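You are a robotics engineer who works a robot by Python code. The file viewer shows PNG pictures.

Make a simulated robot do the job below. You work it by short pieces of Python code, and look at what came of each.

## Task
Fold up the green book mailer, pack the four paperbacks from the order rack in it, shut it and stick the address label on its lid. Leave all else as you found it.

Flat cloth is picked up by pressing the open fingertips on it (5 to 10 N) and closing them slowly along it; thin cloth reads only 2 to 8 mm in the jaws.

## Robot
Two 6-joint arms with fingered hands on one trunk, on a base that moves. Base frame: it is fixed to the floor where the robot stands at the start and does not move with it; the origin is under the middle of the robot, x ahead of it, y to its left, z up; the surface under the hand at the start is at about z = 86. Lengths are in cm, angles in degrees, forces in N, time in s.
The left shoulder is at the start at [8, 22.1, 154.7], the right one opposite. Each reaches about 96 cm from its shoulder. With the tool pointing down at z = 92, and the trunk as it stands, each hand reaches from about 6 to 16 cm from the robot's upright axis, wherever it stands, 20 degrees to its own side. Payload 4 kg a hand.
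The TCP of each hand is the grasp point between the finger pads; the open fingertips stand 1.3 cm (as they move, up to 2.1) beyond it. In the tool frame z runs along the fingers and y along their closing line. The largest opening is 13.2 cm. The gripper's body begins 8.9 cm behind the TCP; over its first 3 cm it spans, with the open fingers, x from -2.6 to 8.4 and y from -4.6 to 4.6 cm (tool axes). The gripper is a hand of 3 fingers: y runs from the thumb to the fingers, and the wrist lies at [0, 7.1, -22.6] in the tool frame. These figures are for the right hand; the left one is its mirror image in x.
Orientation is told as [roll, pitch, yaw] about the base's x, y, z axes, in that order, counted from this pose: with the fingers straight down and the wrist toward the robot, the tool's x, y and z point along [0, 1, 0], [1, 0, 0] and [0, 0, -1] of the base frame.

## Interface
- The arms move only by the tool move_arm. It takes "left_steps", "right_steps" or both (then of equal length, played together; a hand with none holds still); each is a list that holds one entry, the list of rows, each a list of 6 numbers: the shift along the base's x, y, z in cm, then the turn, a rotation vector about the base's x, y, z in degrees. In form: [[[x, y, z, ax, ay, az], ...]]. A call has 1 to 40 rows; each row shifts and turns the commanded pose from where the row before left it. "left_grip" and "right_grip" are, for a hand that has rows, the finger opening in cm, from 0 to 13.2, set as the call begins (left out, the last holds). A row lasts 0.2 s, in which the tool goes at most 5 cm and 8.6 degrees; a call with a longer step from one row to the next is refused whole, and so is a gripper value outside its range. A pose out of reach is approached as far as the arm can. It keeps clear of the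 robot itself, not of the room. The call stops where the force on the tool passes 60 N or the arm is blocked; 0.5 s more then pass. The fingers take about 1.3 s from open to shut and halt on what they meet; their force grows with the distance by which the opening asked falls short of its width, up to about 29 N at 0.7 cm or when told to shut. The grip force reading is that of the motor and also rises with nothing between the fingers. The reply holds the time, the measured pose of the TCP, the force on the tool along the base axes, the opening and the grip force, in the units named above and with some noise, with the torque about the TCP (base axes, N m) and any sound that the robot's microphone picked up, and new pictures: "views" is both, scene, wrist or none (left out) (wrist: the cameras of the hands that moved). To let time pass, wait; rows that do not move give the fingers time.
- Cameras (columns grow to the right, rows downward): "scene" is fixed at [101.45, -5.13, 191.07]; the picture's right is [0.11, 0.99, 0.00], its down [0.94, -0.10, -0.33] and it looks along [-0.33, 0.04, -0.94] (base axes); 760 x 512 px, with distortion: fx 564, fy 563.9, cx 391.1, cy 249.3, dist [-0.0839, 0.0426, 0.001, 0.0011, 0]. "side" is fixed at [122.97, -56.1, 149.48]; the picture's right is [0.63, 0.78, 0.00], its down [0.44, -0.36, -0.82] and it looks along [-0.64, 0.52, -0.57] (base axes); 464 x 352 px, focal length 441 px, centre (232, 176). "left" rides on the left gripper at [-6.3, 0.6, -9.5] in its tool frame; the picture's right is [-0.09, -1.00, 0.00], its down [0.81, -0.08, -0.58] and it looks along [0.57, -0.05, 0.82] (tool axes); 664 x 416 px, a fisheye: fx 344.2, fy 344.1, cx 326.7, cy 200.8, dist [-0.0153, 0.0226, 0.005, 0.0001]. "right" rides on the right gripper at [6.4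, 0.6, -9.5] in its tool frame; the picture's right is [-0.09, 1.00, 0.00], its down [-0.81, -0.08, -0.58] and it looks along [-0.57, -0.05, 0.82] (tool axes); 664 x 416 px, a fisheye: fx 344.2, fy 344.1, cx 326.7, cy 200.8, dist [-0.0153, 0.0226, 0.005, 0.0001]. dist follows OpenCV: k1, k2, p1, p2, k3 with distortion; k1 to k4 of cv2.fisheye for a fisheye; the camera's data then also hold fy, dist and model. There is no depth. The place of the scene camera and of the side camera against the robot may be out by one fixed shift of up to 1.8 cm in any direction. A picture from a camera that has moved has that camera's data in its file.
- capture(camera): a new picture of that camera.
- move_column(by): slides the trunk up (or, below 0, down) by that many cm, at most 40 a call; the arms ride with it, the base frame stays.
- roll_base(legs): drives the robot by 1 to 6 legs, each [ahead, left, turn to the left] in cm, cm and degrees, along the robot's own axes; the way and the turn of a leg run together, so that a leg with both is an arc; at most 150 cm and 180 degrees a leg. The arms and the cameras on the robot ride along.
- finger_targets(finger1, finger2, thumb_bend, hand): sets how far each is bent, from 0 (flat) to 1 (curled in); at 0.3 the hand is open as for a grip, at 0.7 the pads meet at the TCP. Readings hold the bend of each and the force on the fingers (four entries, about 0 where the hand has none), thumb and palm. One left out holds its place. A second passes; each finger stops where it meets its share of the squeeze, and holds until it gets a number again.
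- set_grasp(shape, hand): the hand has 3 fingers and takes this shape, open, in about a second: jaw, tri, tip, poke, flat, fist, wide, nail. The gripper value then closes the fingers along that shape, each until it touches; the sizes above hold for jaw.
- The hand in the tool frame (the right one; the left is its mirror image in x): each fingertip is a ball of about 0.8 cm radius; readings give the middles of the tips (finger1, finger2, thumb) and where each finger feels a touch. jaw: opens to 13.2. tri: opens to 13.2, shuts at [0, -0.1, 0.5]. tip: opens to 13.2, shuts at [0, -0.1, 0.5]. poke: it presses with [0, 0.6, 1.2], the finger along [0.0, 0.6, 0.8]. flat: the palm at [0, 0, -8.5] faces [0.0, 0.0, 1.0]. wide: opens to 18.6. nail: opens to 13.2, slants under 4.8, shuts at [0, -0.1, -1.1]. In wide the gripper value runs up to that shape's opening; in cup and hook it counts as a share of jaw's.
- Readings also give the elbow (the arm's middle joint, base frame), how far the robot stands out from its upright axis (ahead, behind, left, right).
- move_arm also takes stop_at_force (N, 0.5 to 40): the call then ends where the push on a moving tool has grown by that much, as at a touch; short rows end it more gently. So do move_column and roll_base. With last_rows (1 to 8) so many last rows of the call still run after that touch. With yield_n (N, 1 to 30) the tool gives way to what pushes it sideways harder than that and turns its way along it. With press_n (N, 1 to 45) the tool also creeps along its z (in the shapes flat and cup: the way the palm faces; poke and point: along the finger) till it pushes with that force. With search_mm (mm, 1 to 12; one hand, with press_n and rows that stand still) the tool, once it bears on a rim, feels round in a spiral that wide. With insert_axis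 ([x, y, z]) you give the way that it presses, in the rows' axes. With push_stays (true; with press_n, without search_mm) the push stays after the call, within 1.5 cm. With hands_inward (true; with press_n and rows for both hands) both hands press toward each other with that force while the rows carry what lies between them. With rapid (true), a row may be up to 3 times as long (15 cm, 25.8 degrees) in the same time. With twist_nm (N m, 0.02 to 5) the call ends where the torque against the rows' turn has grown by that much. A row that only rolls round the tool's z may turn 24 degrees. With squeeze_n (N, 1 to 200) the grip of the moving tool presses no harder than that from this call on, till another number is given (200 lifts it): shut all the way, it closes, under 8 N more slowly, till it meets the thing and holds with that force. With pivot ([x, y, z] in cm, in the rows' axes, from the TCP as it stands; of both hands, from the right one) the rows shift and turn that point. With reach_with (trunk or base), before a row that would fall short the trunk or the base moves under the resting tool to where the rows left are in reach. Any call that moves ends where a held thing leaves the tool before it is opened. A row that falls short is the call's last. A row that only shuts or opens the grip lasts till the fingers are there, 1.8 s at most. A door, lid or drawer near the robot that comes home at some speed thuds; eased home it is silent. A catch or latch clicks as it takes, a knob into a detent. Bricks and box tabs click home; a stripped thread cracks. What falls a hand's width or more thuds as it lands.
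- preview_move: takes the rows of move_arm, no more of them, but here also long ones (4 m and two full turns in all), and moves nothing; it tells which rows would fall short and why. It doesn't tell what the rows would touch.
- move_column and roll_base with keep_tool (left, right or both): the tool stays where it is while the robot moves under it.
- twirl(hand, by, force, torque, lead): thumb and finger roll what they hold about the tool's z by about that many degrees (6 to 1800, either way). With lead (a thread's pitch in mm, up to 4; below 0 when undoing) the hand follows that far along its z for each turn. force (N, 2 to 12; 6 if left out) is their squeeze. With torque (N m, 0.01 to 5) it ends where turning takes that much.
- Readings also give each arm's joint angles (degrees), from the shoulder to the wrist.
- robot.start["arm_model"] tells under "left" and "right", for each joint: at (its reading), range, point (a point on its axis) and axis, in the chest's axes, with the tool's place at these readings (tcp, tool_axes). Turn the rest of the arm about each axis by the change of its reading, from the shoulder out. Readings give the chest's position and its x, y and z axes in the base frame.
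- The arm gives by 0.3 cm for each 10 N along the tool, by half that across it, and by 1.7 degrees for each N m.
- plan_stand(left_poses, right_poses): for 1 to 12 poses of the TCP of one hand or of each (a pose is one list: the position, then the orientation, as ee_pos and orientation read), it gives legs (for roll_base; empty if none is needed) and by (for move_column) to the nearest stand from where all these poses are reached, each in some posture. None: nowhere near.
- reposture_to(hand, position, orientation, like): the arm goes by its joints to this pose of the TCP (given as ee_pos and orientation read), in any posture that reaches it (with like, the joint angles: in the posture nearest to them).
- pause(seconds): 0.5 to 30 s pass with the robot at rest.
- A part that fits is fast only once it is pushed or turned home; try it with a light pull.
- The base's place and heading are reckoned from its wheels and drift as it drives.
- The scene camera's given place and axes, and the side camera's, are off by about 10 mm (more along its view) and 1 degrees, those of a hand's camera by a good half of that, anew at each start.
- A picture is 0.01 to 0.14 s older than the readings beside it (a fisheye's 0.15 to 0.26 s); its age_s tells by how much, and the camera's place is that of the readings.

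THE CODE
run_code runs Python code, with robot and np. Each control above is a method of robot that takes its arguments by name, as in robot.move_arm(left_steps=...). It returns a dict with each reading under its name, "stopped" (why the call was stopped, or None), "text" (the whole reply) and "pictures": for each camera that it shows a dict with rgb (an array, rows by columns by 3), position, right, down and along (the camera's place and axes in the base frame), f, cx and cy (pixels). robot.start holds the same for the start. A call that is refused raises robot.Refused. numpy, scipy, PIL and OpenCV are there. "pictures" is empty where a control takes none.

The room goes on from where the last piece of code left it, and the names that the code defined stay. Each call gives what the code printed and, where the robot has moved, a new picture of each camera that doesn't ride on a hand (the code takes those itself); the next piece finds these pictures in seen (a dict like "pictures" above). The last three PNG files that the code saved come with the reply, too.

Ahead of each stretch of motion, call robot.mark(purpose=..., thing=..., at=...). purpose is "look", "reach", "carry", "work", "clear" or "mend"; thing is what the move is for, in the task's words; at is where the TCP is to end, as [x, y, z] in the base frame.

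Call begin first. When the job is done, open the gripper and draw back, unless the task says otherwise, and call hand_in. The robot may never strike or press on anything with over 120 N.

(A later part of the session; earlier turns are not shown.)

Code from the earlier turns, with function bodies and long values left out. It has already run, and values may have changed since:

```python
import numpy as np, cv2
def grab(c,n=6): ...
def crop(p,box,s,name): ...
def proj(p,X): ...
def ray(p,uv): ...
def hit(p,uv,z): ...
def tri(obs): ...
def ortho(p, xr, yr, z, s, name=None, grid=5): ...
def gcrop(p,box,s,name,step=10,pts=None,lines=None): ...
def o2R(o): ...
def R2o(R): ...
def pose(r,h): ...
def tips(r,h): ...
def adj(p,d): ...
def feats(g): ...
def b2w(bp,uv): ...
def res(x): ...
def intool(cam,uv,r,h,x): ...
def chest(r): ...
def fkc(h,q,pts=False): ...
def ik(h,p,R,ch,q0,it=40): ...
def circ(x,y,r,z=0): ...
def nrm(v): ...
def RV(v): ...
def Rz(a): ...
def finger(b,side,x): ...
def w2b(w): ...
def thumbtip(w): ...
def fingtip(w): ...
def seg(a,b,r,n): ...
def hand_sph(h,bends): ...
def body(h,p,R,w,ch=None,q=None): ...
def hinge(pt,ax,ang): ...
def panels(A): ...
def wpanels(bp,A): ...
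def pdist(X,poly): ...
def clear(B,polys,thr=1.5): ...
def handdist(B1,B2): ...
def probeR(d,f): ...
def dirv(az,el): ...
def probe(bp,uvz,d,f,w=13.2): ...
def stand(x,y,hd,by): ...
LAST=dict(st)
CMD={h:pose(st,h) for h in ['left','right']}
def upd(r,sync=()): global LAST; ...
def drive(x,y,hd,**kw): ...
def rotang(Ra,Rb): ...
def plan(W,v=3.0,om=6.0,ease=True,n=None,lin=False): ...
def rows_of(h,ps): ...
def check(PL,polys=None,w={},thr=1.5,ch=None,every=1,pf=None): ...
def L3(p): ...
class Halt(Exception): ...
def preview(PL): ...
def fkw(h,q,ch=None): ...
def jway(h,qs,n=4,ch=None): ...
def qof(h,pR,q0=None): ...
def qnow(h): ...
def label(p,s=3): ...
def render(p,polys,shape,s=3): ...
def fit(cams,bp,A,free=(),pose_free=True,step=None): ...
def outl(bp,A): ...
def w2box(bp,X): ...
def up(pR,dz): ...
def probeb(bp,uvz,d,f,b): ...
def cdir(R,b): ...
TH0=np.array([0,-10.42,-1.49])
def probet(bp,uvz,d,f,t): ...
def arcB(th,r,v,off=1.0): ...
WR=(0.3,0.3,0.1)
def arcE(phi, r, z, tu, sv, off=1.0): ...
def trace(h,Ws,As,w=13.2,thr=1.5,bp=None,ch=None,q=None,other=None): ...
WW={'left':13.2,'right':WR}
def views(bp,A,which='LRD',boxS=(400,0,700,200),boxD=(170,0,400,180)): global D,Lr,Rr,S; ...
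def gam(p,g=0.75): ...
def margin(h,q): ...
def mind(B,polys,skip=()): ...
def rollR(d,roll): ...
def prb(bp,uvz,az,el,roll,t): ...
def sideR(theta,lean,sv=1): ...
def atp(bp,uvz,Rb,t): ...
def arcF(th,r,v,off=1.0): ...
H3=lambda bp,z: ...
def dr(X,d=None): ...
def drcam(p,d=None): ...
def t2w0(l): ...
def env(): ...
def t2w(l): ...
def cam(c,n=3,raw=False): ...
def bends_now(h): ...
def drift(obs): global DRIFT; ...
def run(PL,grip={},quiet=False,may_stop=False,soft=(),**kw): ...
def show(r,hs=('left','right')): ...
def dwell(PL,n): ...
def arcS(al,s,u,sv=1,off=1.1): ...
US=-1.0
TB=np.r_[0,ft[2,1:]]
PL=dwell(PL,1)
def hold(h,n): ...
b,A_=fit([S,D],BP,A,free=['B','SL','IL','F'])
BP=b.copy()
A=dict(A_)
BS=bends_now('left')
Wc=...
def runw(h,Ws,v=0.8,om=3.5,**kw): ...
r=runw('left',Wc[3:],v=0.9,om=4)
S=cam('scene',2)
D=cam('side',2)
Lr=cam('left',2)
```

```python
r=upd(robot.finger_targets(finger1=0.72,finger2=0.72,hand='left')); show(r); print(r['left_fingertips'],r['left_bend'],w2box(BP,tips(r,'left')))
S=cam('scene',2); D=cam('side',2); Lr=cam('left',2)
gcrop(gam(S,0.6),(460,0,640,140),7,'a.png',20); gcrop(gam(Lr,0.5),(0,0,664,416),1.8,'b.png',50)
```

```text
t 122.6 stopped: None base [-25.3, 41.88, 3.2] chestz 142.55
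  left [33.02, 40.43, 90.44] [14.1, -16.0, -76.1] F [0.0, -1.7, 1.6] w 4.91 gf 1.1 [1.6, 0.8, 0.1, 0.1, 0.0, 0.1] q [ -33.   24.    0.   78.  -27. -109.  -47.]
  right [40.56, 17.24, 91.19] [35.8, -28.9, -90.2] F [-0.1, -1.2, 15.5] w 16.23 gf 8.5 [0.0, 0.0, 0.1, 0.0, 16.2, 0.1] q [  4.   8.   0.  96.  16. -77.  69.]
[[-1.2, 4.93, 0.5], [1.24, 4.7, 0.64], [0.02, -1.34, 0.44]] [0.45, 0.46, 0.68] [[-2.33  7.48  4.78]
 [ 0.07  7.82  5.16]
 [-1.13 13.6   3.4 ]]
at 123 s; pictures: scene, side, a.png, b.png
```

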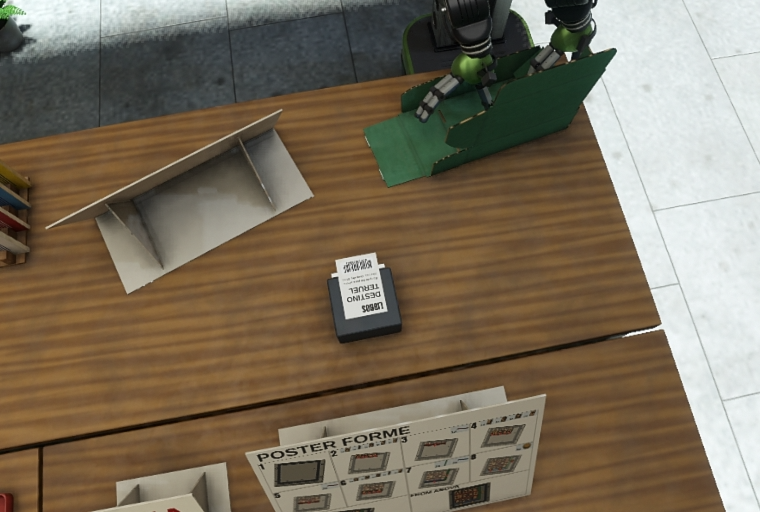

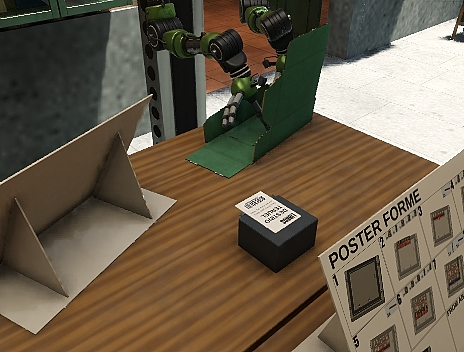

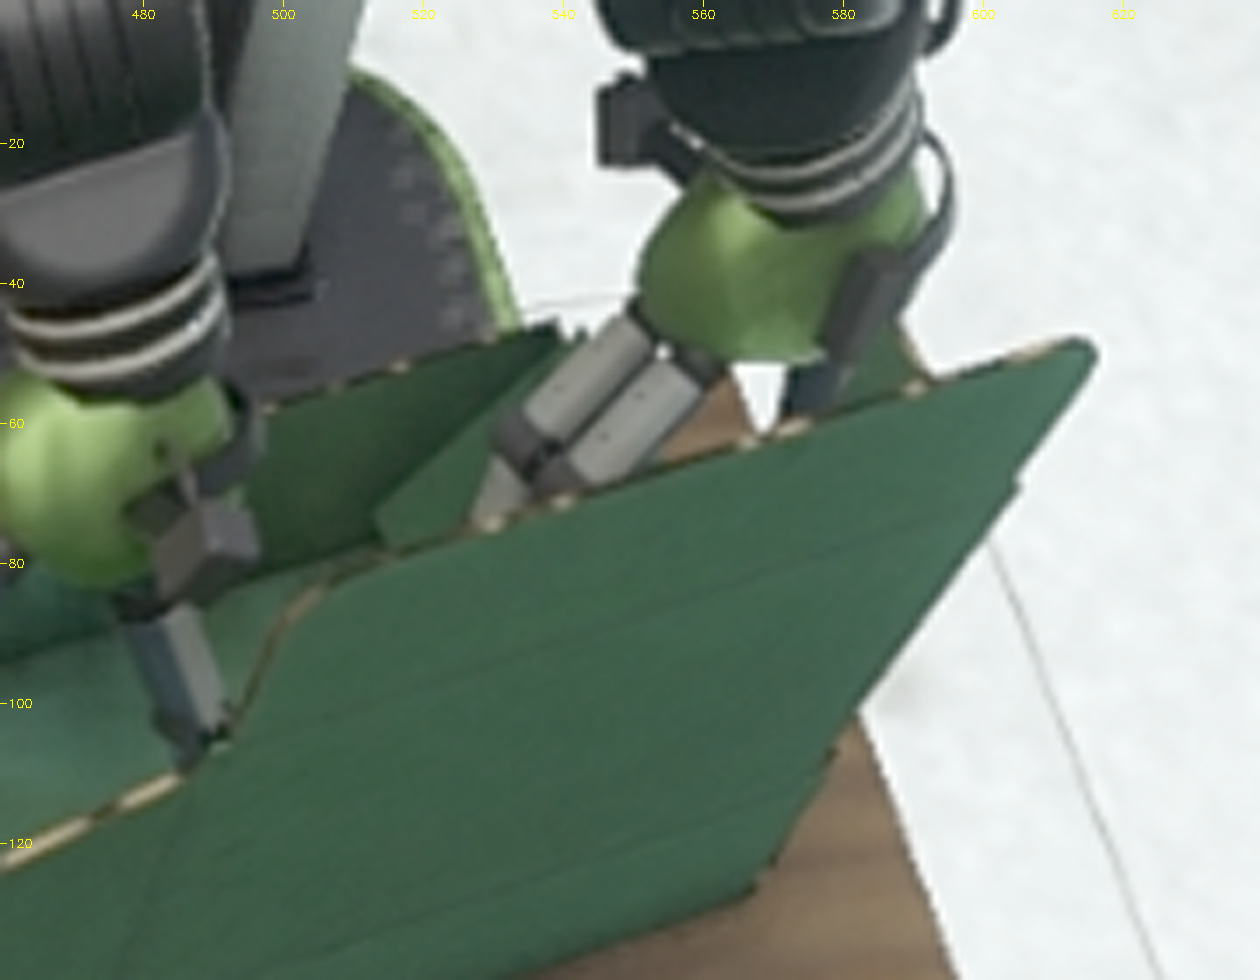

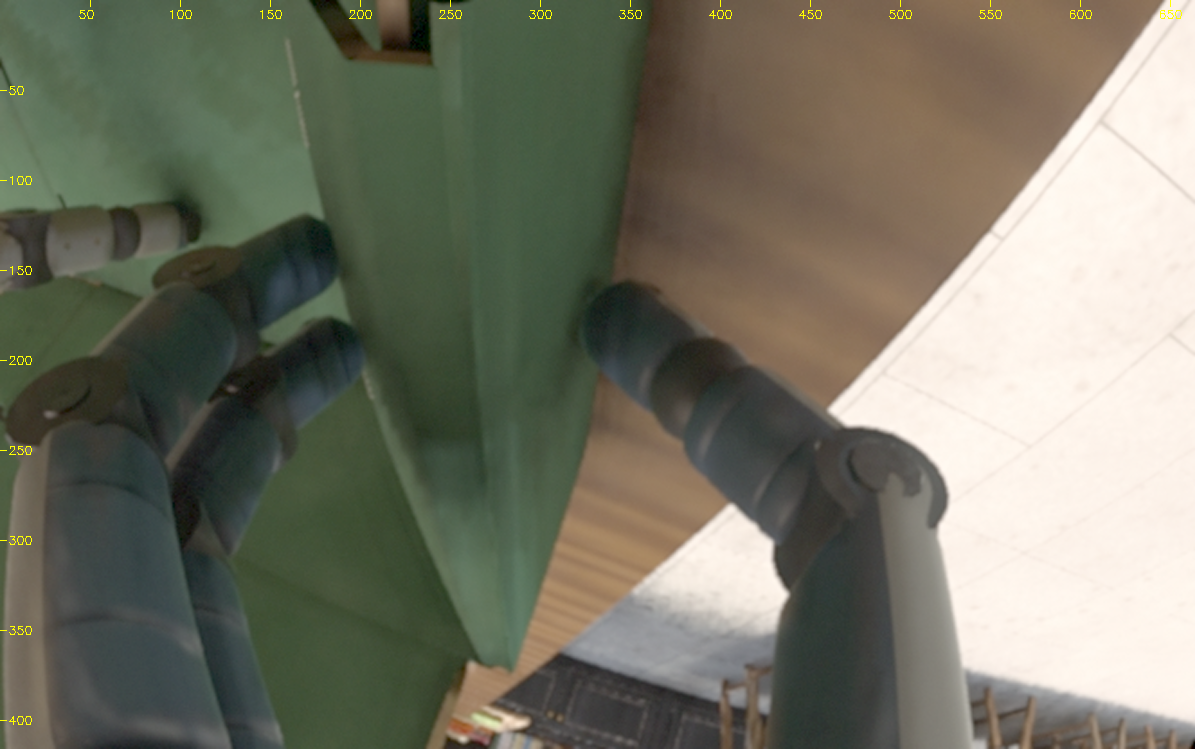

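```python
r=upd(robot.pause(seconds=1.0)); show(r,['left']); print(r['left_fingertips'],r['left_bend'],w2box(BP,tips(r,'left')))
```

```text
t 123.9 stopped: None base [-25.3, 41.88, 3.2] chestz 142.55
  left [33.02, 40.44, 90.42] [14.1, -16.0, -76.1] F [-0.3, 0.2, 2.3] w 4.64 gf 1.6 [1.5, 0.5, 0.1, 0.0, 0.2, 0.1] q [ -33.   24.    0.   78.  -27. -109.  -47.]
[[-1.2, 4.71, 0.65], [1.22, 4.5, 0.71], [-0.11, -1.29, 0.44]] [0.46, 0.47, 0.68] [[-2.29  7.66  4.56]
 [ 0.07  8.    5.01]
 [-1.26 13.56  3.36]]
at 124 s; pictures: scene, side
```

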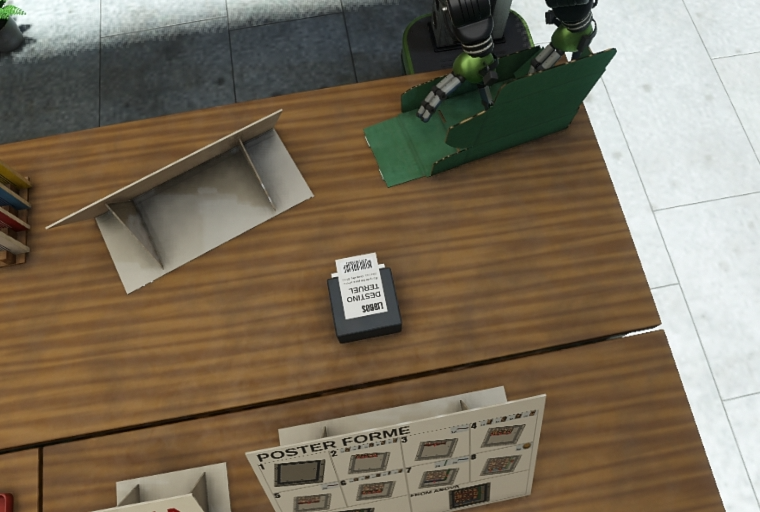

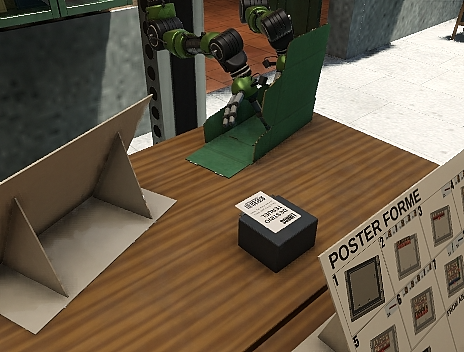

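```python
r=upd(robot.move_arm(left_steps=[[[0]*6]*2],left_grip=0,squeeze_n=18)); show(r); print(r['left_fingertips'],r['left_bend'],w2box(BP,tips(r,'left')))
S=cam('scene',2); D=cam('side',2); Lr=cam('left',2)
gcrop(gam(S,0.6),(460,0,640,140),7,'a.png',20); gcrop(gam(Lr,0.5),(0,0,664,416),1.8,'b.png',50)
```

```text
t 125.4 stopped: None base [-25.3, 41.87, 3.2] chestz 142.36
  left [32.86, 40.66, 90.16] [14.1, -15.6, -75.8] F [-2.9, 8.1, -0.3] w 2.15 gf 17.7 [4.9, 4.8, 0.0, 0.1, 18.7, 0.1] q [ -32.   24.    0.   78.  -27. -110.  -47.]
  right [40.72, 16.84, 91.28] [36.2, -29.8, -91.0] F [2.5, -6.7, 16.8] w 16.66 gf 8.7 [0.0, 0.0, 0.1, 0.0, 16.9, 0.0] q [  4.   8.   0.  96.  15. -76.  69.]
[[-1.18, 3.27, 0.52], [1.2, 3.27, 0.5], [0.01, 0.01, 0.24]] [0.55, 0.55, 0.7] [[-2.38  9.33  4.01]
 [-0.08  9.49  4.58]
 [-1.3  12.62  3.67]]
at 125 s; pictures: scene, side, a.png, b.png
```

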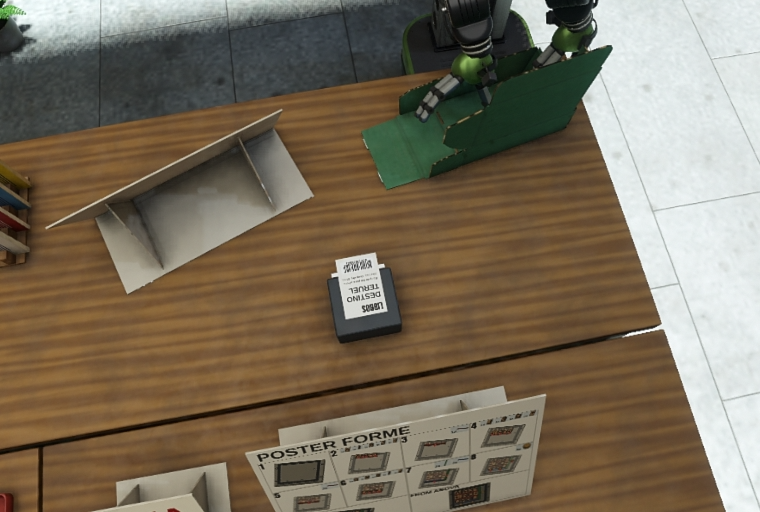

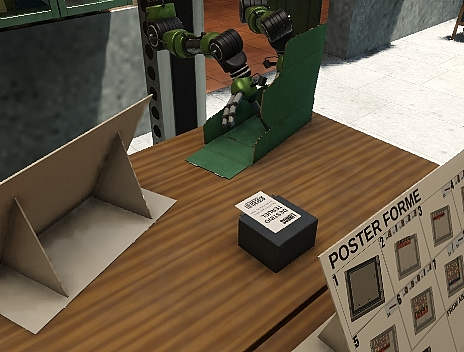

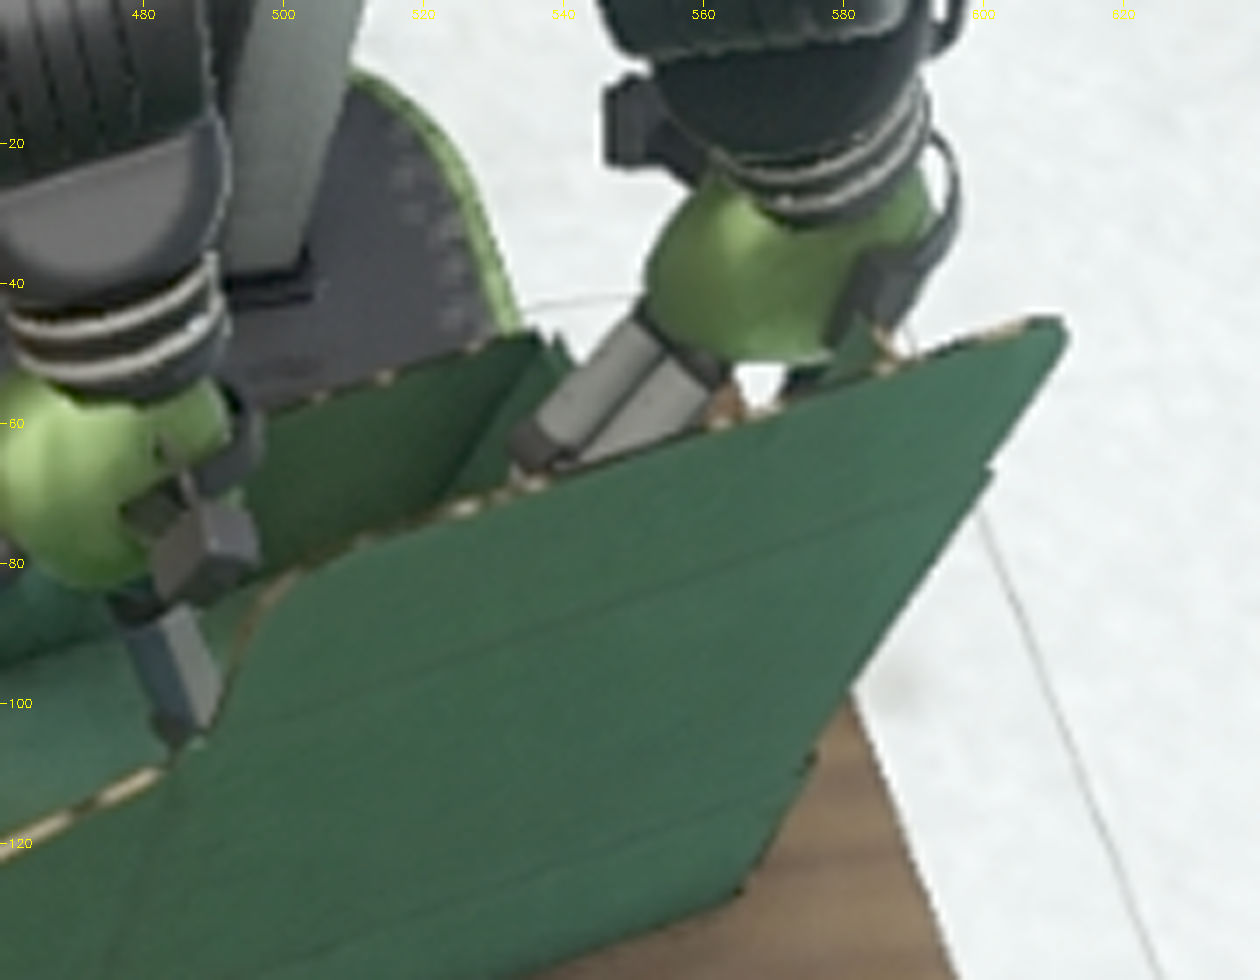

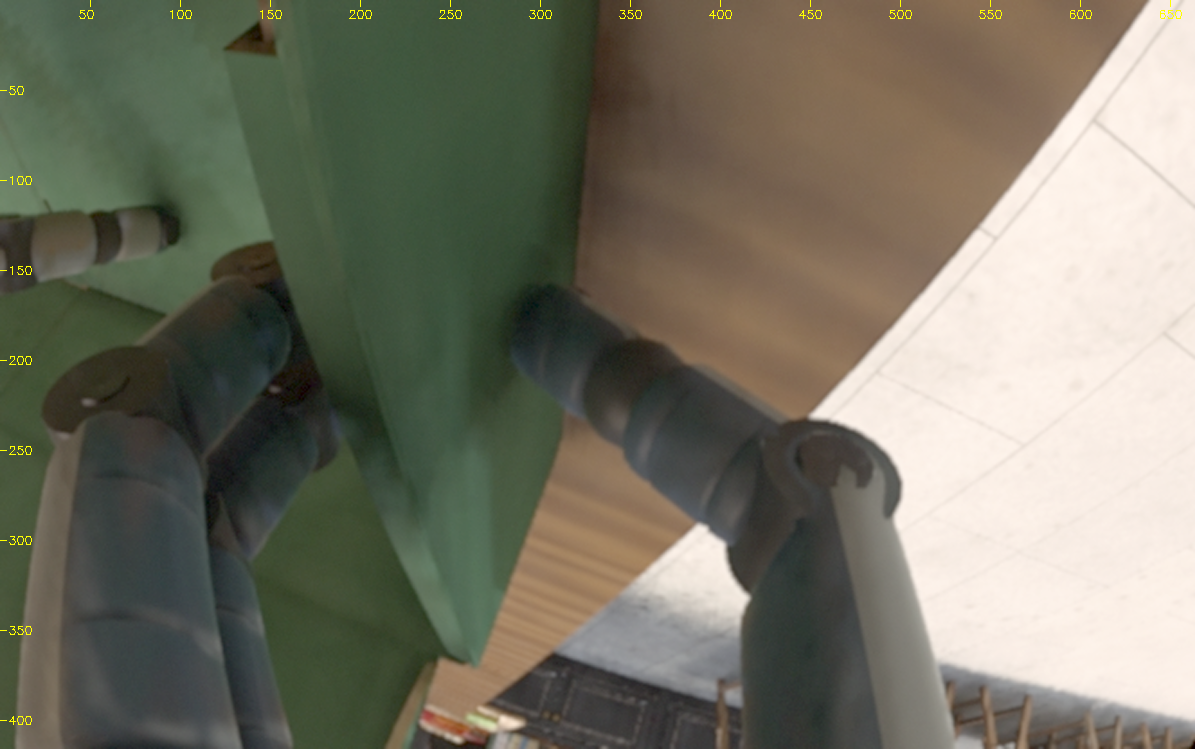

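```python
Vax=Rz(BP[2])@[0,1,0]; Uax=Rz(BP[2])@[1,0,0]
p,R=CMD['left']
r=run({'left':[(p+Vax*d,R) for d in (0.25,0.55,0.85,1.1,1.3,1.3)]},may_stop=True); show(r,['right']); print(r['left_fingertips'],r['left_bend'],w2box(BP,tips(r,'left')))
S=cam('scene',2); D=cam('side',2); Lr=cam('left',2)
b,A_=fit([S,D],BP,{**A,'SL':90,'IL':180,'B':88,'lid':3},free=['B','lid','F'])
gcrop(gam(S,0.6),(460,0,640,140),7,'a.png',20,lines=outl(b,A_)); gcrop(gam(Lr,0.5),(0,0,664,416),1.8,'b.png',50,lines=outl(b,A_))
```

```text
t 127.3 stopped: None base [-25.29, 41.87, 3.2] chestz 142.47
  left [32.77, 41.44, 90.25] [14.4, -16.0, -76.0] F [3.4, -7.1, -0.7] w 2.15 gf 18.1 [7.3, 7.6, 0.1, 0.0, 8.4, 0.0] q [ -32.   23.    0.   80.  -27. -109.  -48.]
t 127.3 stopped: None base [-25.29, 41.87, 3.2] chestz 142.47
  right [40.61, 17.22, 91.16] [36.0, -29.0, -90.4] F [-1.2, 1.2, 17.5] w 16.56 gf 8.8 [0.0, 0.0, 0.0, 0.0, 17.8, 0.0] q [  4.   8.   0.  96.  15. -77.  69.]
[[-1.24, 3.43, 0.5], [1.22, 3.42, 0.5], [-0.01, 0.31, 0.11]] [0.53, 0.54, 0.7] [[-2.35  9.96  4.16]
 [ 0.04 10.13  4.75]
 [-1.25 13.14  3.96]]
fit [37.31 28.45 14.21 86.27] {'B': 86, 'lid': 0, 'dL': 88, 'eBL': 91, 'F': 88, 'eFL': 85, 'SL': 90, 'IL': 180}
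at 127 s; pictures: scene, side, a.png, b.png
```

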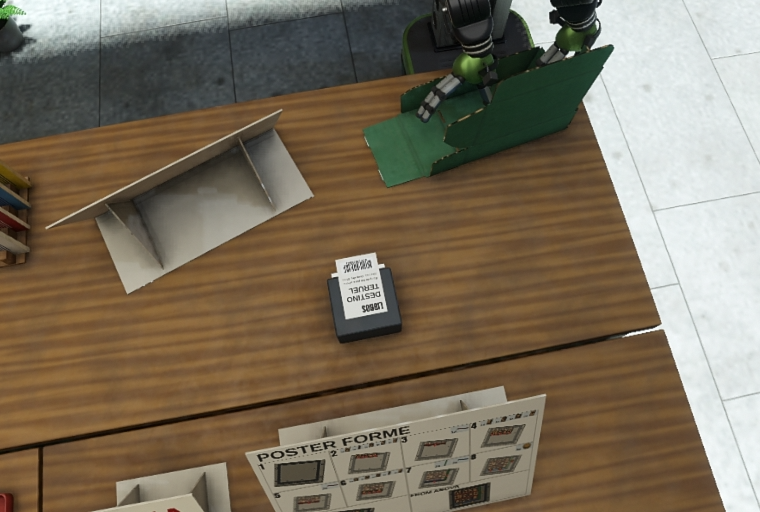

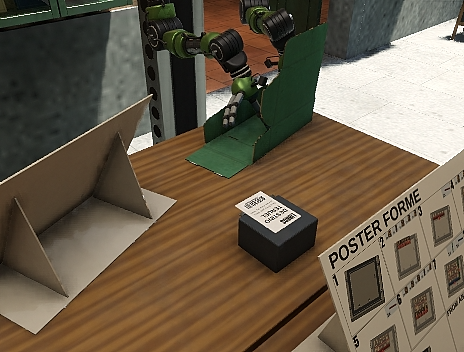

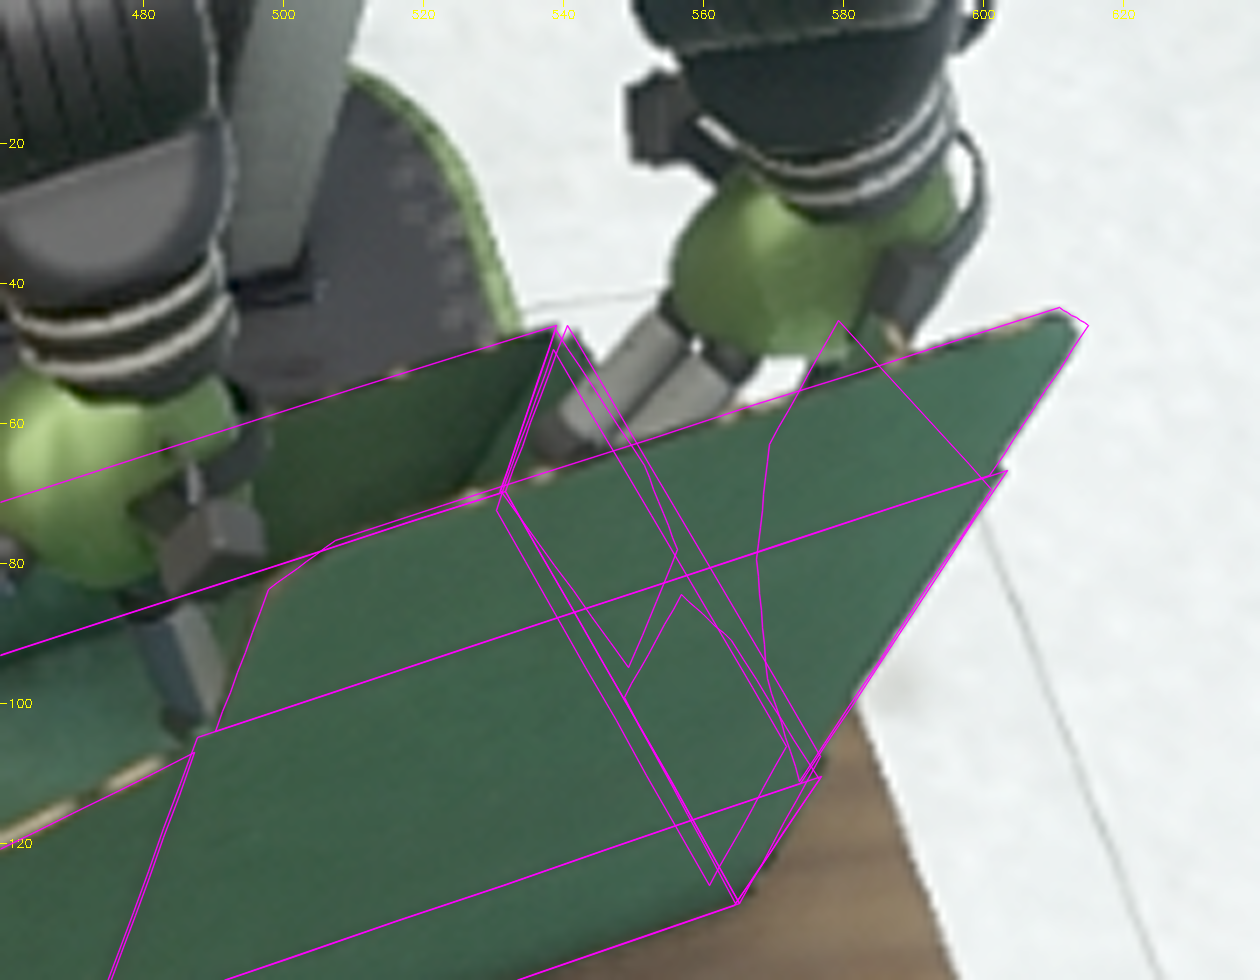

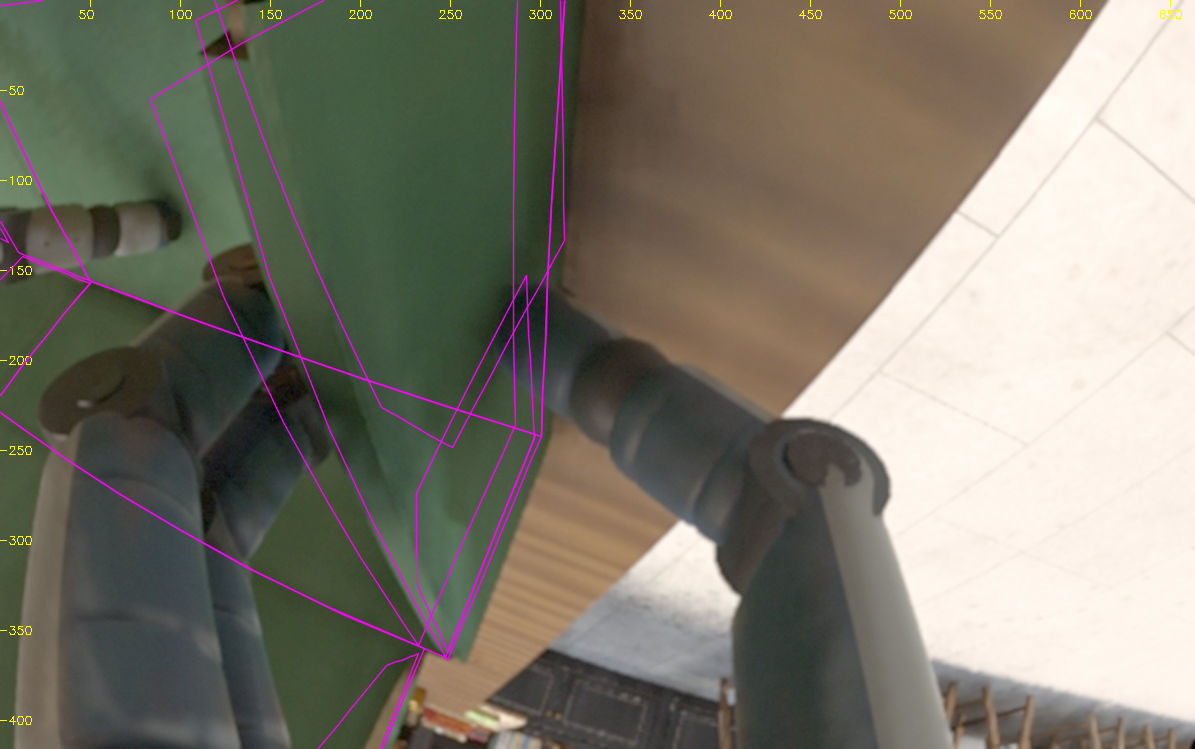

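```python
BP=b.copy(); A.update(B=86,lid=0,F=88,SL=90,IL=175)
p,R=CMD['left']
r=run({'left':[(p-Vax*0.45*t-np.array([0,0,2.4*t]),R) for t in (0,0.2,0.45,0.7,0.9,1)]},may_stop=True,squeeze_n=5,grip={'left':0}); print(r['left_fingertips'],w2box(BP,tips(r,'left')))
r=upd(robot.move_arm(left_steps=[[[0]*6]*3],left_grip=0,squeeze_n=200)); show(r); print(r['left_fingertips'],r['left_bend'],w2box(BP,tips(r,'left')))
S=cam('scene',2); Lr=cam('left',2)
gcrop(gam(S,0.6),(460,0,640,140),7,'a.png',20); gcrop(gam(Lr,0.5),(0,0,664,416),1.8,'b.png',50)
```

```text
off left [-0.18 -0.01  0.53] 1.1
t 129.2 stopped: None base [-25.3, 41.87, 3.2] chestz 142.57
  left [32.84, 41.19, 88.38] [14.7, -16.8, -75.9] F [1.0, -1.4, 11.5] w 2.46 gf 5.0 [4.1, 4.2, 0.0, 0.1, 5.0, 0.0] q [ -32.   23.    0.   77.  -26. -106.  -46.]
[[-1.29, 3.95, 0.48], [1.28, 3.94, 0.54], [-0.02, 0.05, 0.33]] [[-2.34  9.44  2.49]
 [ 0.16  9.62  3.06]
 [-1.15 13.31  1.81]]
t 130.5 stopped: None base [-25.3, 41.87, 3.2] chestz 142.57
  left [32.94, 41.27, 88.43] [14.7, -16.8, -75.9] F [0.6, -1.9, 9.4] w 2.43 gf 29.0 [14.1, 14.4, 0.0, 0.0, 23.4, 0.0] q [ -32.   23.    0.   77.  -26. -106.  -46.]
  right [40.46, 17.39, 91.11] [35.9, -28.8, -90.5] F [-1.3, 4.6, 16.1] w 16.39 gf 7.8 [0.0, 0.0, 0.0, 0.0, 16.5, 0.0] q [  4.   8.   0.  96.  16. -77.  69.]
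[[-1.23, 3.83, 0.51], [1.24, 3.87, 0.36], [0.0, 0.21, 0.15]] [0.52, 0.52, 0.7] [[-2.16  9.6   2.5 ]
 [ 0.19  9.79  3.25]
 [-1.06 13.26  2.08]]
at 130 s; pictures: scene, side, a.png, b.png
```

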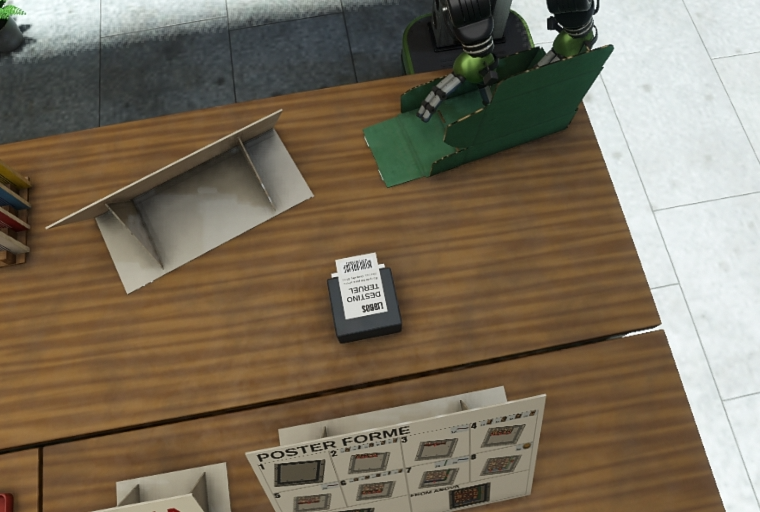

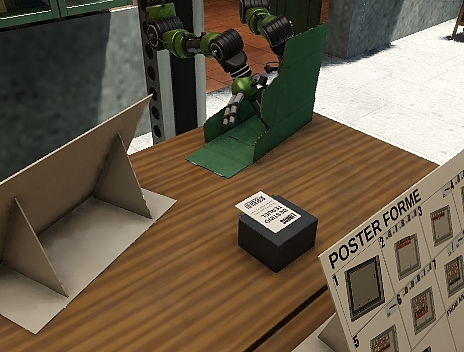

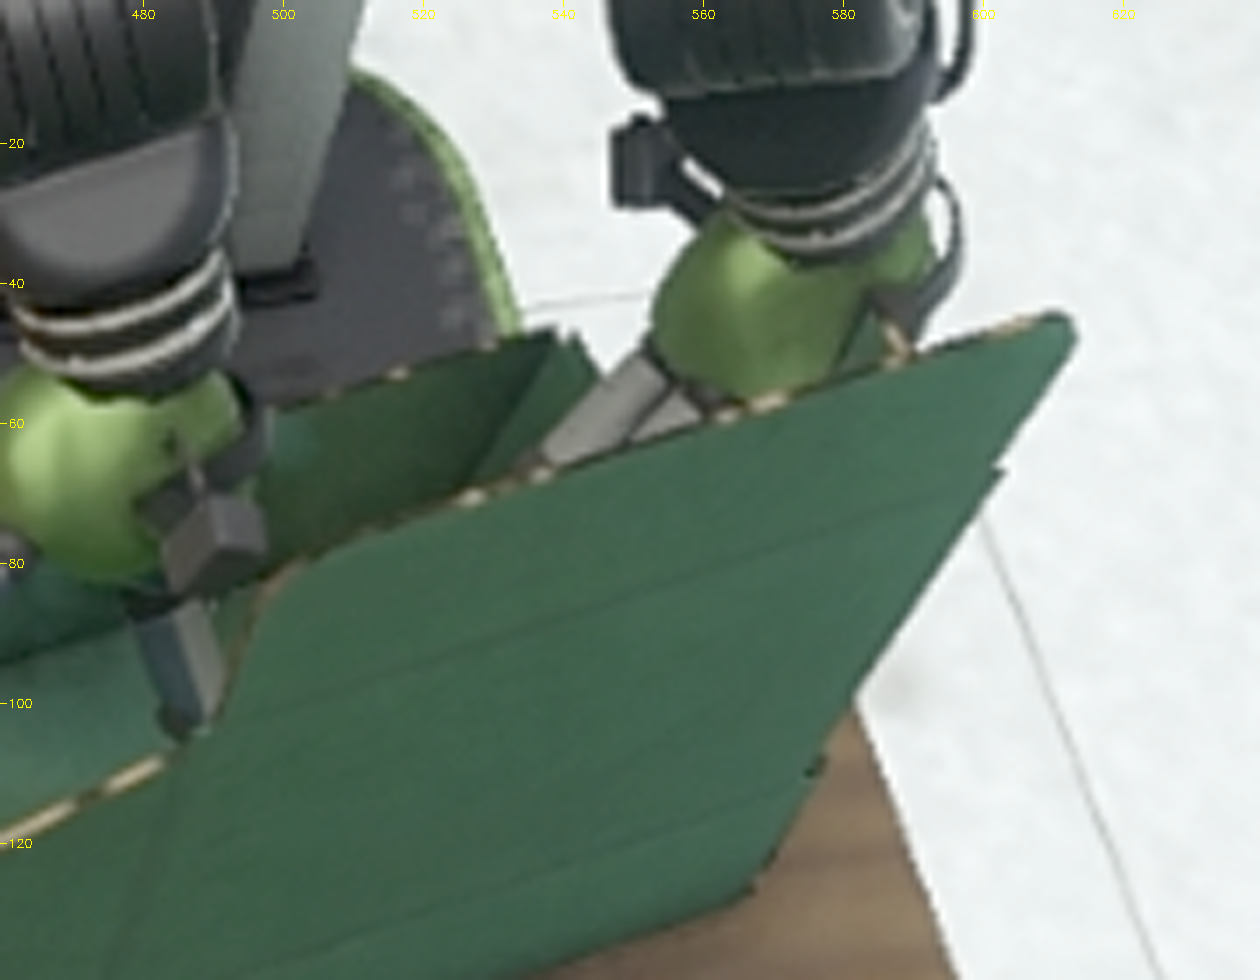

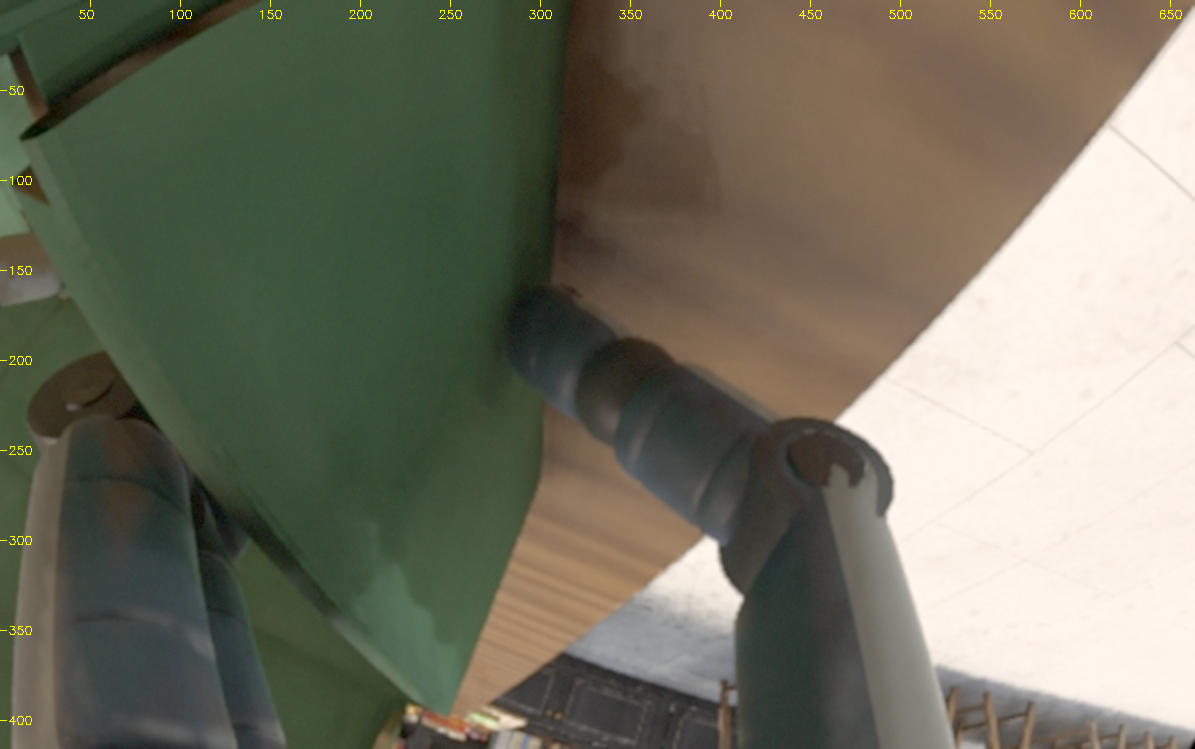

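```python
print(LAST['text'])
p,R=pose(LAST,'left')
for b_,s_ in zip(bends_now('left'),(1,1,-1)): print(w2box(BP,p+finger(b_,s_,0)@R.T))
```

```text
clock: 130.5
left_ee_pos: [32.94, 41.27, 88.43]
left_orientation: [14.7, -16.8, -75.9]
left_contact_force: [0.6, -1.9, 9.4]
left_mean force: [0.88, -1.72, 10.11]
left_wrist_torque: [-0.27, -0.05, 0.03]
left_width: 2.43
left_finger_force: 29.0
left_shape: jaw
left_bend: [0.52, 0.52, 0.7]
left_finger forces: [14.1, 14.4, 0.0, 0.0, 23.4, 0.0]
left_fingertips: [[-1.23, 3.83, 0.51], [1.24, 3.87, 0.36], [0.0, 0.21, 0.15]]
left_touch: [[-1.2, 3.32, 0.53], [1.1, 3.36, 0.33], [0.02, 0.73, 0.27]]
left_joint angles: [-31.8, 22.9, 0.0, 76.7, -26.4, -106.1, -46.3]
left_elbow: [-2.47, 56.0, 109.56]
right_ee_pos: [40.46, 17.39, 91.11]
right_orientation: [35.9, -28.8, -90.5]
right_contact_force: [-1.3, 4.6, 16.1]
right_mean force: [0.24, 3.04, 16.76]
right_still pressing with: 17
right_wrist_torque: [1.92, 0.19, -0.03]
right_width: 16.39
right_finger_force: 7.8
right_shape: fingers
right_bend: [0.3, 0.3, 0.0]
right_finger forces: [0.0, 0.0, 0.0, 0.0, 16.5, 0.0]
right_fingertips: [[1.2, 7.41, 0.54], [-1.27, 7.42, 0.46], [-0.01, -10.42, -1.52]]
right_touch: [-, -, [-0.53, -11.39, -1.31]]
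right_joint angles: [3.5, 8.4, 0.0, 95.5, 15.7, -76.6, 69.3]
right_elbow: [-6.84, 20.35, 105.97]
left joints allow a turn about the tool's z of: [120.0, -30.0]
trunk travel left (down, up): [-67.8, 16.2]
robot x, y, heading: [-25.3, 41.87, 3.2]
stands out: [66.4, 29.0, 32.0, 36.4]
chest position: [-25.25, 41.95, 142.57]
chest axes: [[0.9985, 0.0553, 0.0], [-0.0553, 0.9985, -0.0001], [0.0, 0.0001, 1.0]]
[[-3.35 13.03 11.3 ]
 [-2.12  9.98  7.27]
 [-1.28  9.33  4.14]
 [-0.81  9.47  2.21]]
[[-3.35 13.03 11.3 ]
 [-2.12  9.98  7.27]
 [-1.28  9.33  4.14]
 [-0.81  9.47  2.21]]
[[-3.36 19.06  9.54]
 [-2.04 17.83  4.66]
 [-1.36 15.27  2.68]
 [-1.09 13.36  2.18]]
at 130 s; pictures: none, as the robot has not moved
```

```python
S=cam('scene',8); Lr=cam('left',6); D=cam('side',6)
gcrop(gam(S,0.5),(505,25,575,85),16,'a.png',10); gcrop(gam(Lr,0.45),(0,0,200,150),6,'b.png',10); gcrop(gam(D,0.5),(235,55,315,135),12,'c.png',10)
print(w2box(BP,Lr['position']))
```

```text
[[-9.43 15.66  9.37]]
at 130 s; pictures: a.png, b.png, c.png
```

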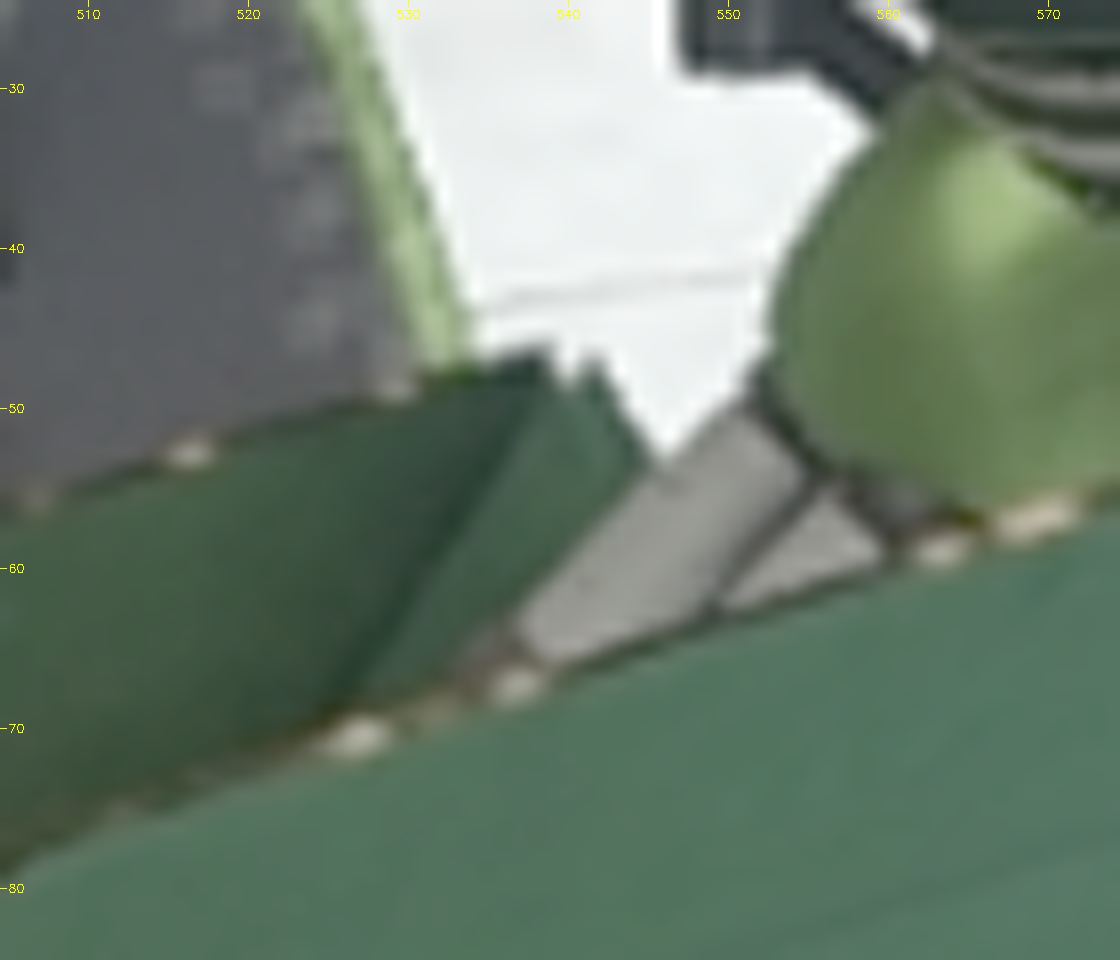

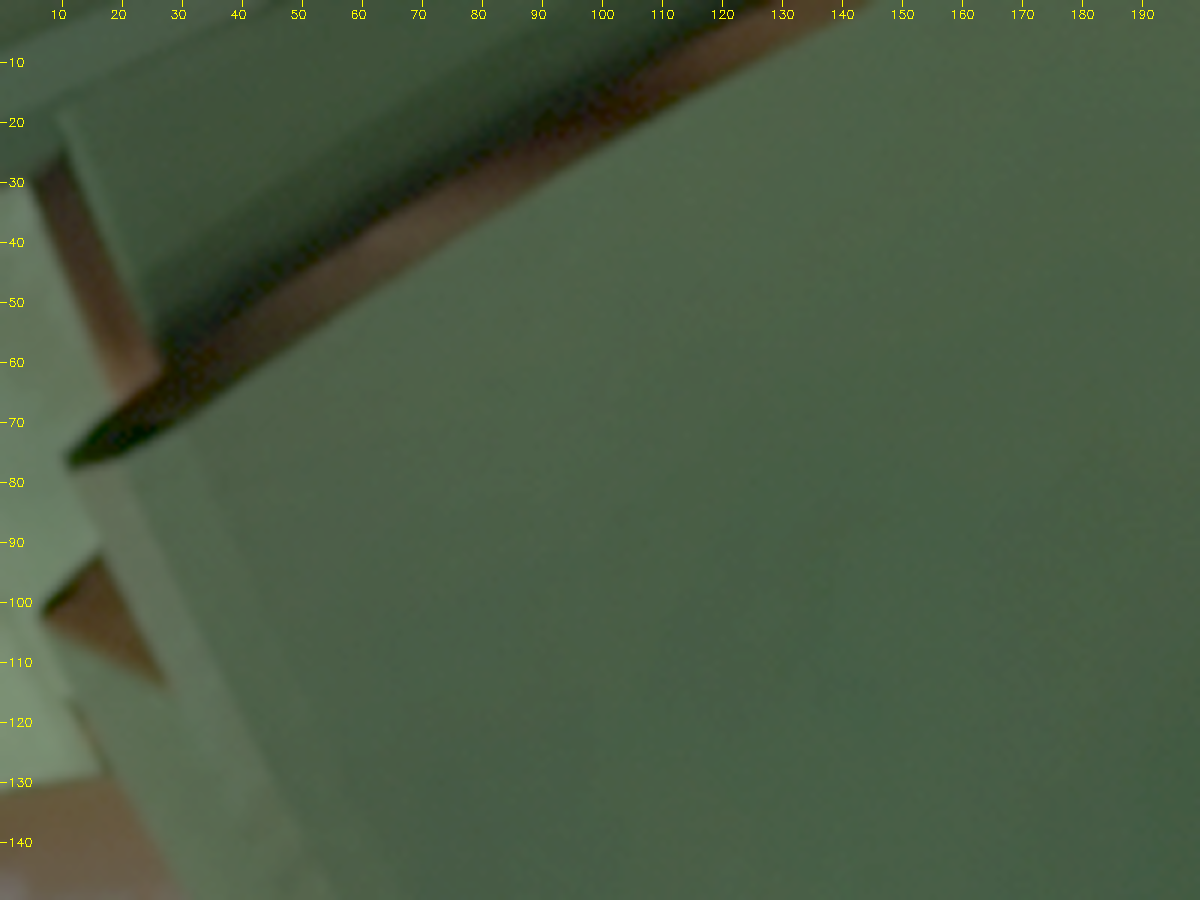

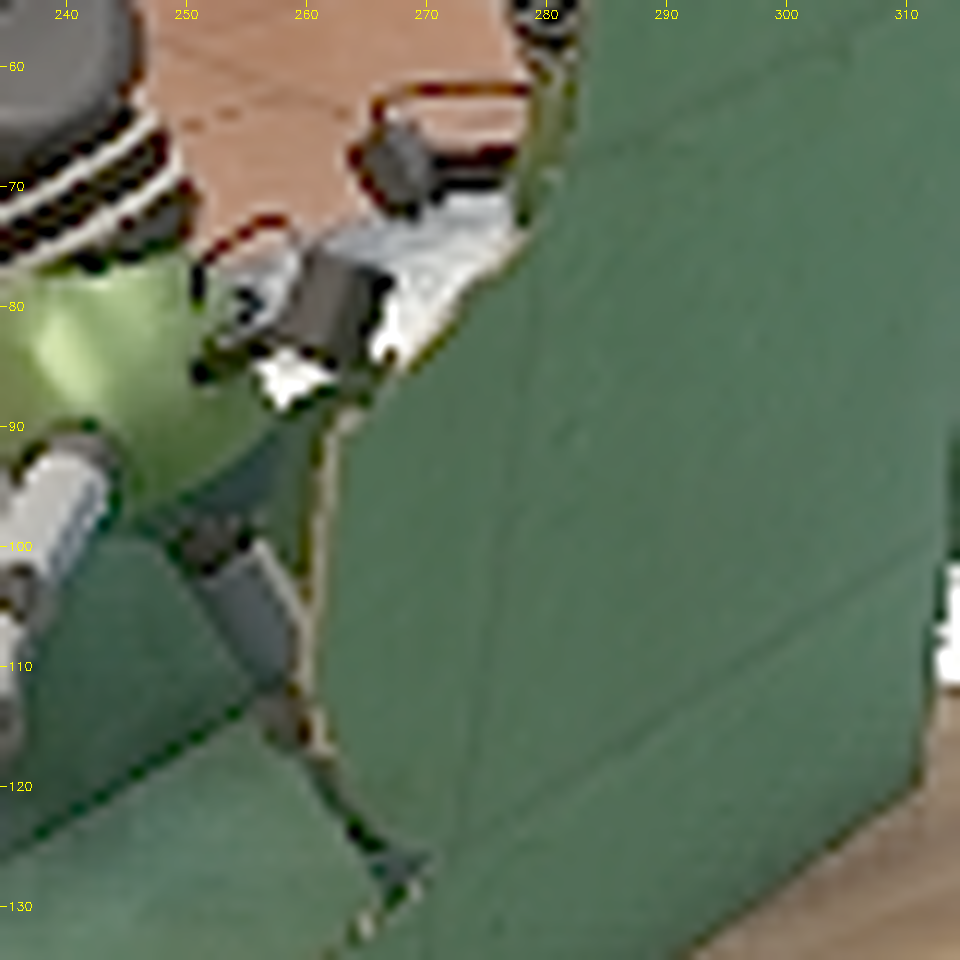

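```python
def onplane(c,uv,bp,ax,val):
    o=w2box(bp,c['position'])[0]; d=ray(c,uv)@Rz(bp[2]); return o+d*((val-o[ax])/d[:,ax])[:,None]
for u in (-7.7,-7.4): print(u,onplane(Lr,[(27,114),(6.5,102),(16.5,92)],BP,0,u))
print(onplane(Lr,[(21,76),(11,77),(140,4),(125,0)],BP,0,-8.3))
print('front wall top',onplane(Lr,[(10,25),(5,30),(27,60)],BP,2,7.8))
print('scene inner edge',onplane(S,[(538,48.5),(532,59),(526,68.5)],BP,0,-7.5))
```

```text
-7.7 [[-7.7  11.91  7.95]
 [-7.7  11.2   7.86]
 [-7.7  11.15  7.66]]
-7.4 [[-7.4  11.26  7.71]
 [-7.4  10.43  7.6 ]
 [-7.4  10.36  7.36]]
[[-8.3  12.45  8.04]
 [-8.3  12.29  8.08]
 [-8.3  12.5   6.35]
 [-8.3  12.07  6.19]]
front wall top [[-8.7  12.11  7.8 ]
 [-8.65 11.95  7.8 ]
 [-8.31 12.18  7.8 ]]
scene inner edge [[-7.5  11.15  8.77]
 [-7.5  10.57  5.52]
 [-7.5   9.86  2.52]]
at 130 s; pictures: none, as the robot has not moved
```

```python
def about(pR,c,rv,sh=(0,0,0)):
    Q=RV(rv); return (c+Q@(pR[0]-c)+np.array(sh,float),Q@pR[1])
c=tips(LAST,'left')[2]
# fingers are on the -V side of the thumb: turning about -U raises them
PL={'left':[about(CMD['left'],c,-Uax*5*t,np.array([0,0,0.85])*min(1,1.5*t)) for t in (0.12,0.28,0.46,0.64,0.82,1,1,1)]}
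print(w2box(BP,PL['left'][-1][0]+np.array(LAST['left_fingertips'])@PL['left'][-1][1].T))
r=run(PL,may_stop=True); print(r['left_fingertips'],r['left_touch'],w2box(BP,tips(r,'left')),r['right_contact_force'])
```

```text
[[-2.11  9.52  3.05]
 [ 0.25  9.74  3.76]
 [-1.   13.13  2.36]]
t 132.8 stopped: None base [-25.3, 41.87, 3.2] chestz 142.55
  left [32.81, 41.12, 88.58] [14.1, -20.6, -75.7] F [1.1, -0.3, -1.7] w 1.75 gf 28.9 [9.9, 11.7, 0.0, 0.1, 20.5, 0.0] q [ -31.   21.    0.   80.  -23. -105.  -46.]
[[-1.18, 3.09, 0.44], [1.27, 3.05, 0.39], [0.0, 0.21, 0.15]] [[-1.16, 2.56, 0.34], [1.19, 2.61, 0.29], [-0.05, 0.68, 0.41]] [[-2.29 10.24  2.73]
 [ 0.07 10.51  3.32]
 [-1.22 13.14  2.25]] [-2.3, 6.1, 18.5]
at 133 s; pictures: scene, side
```

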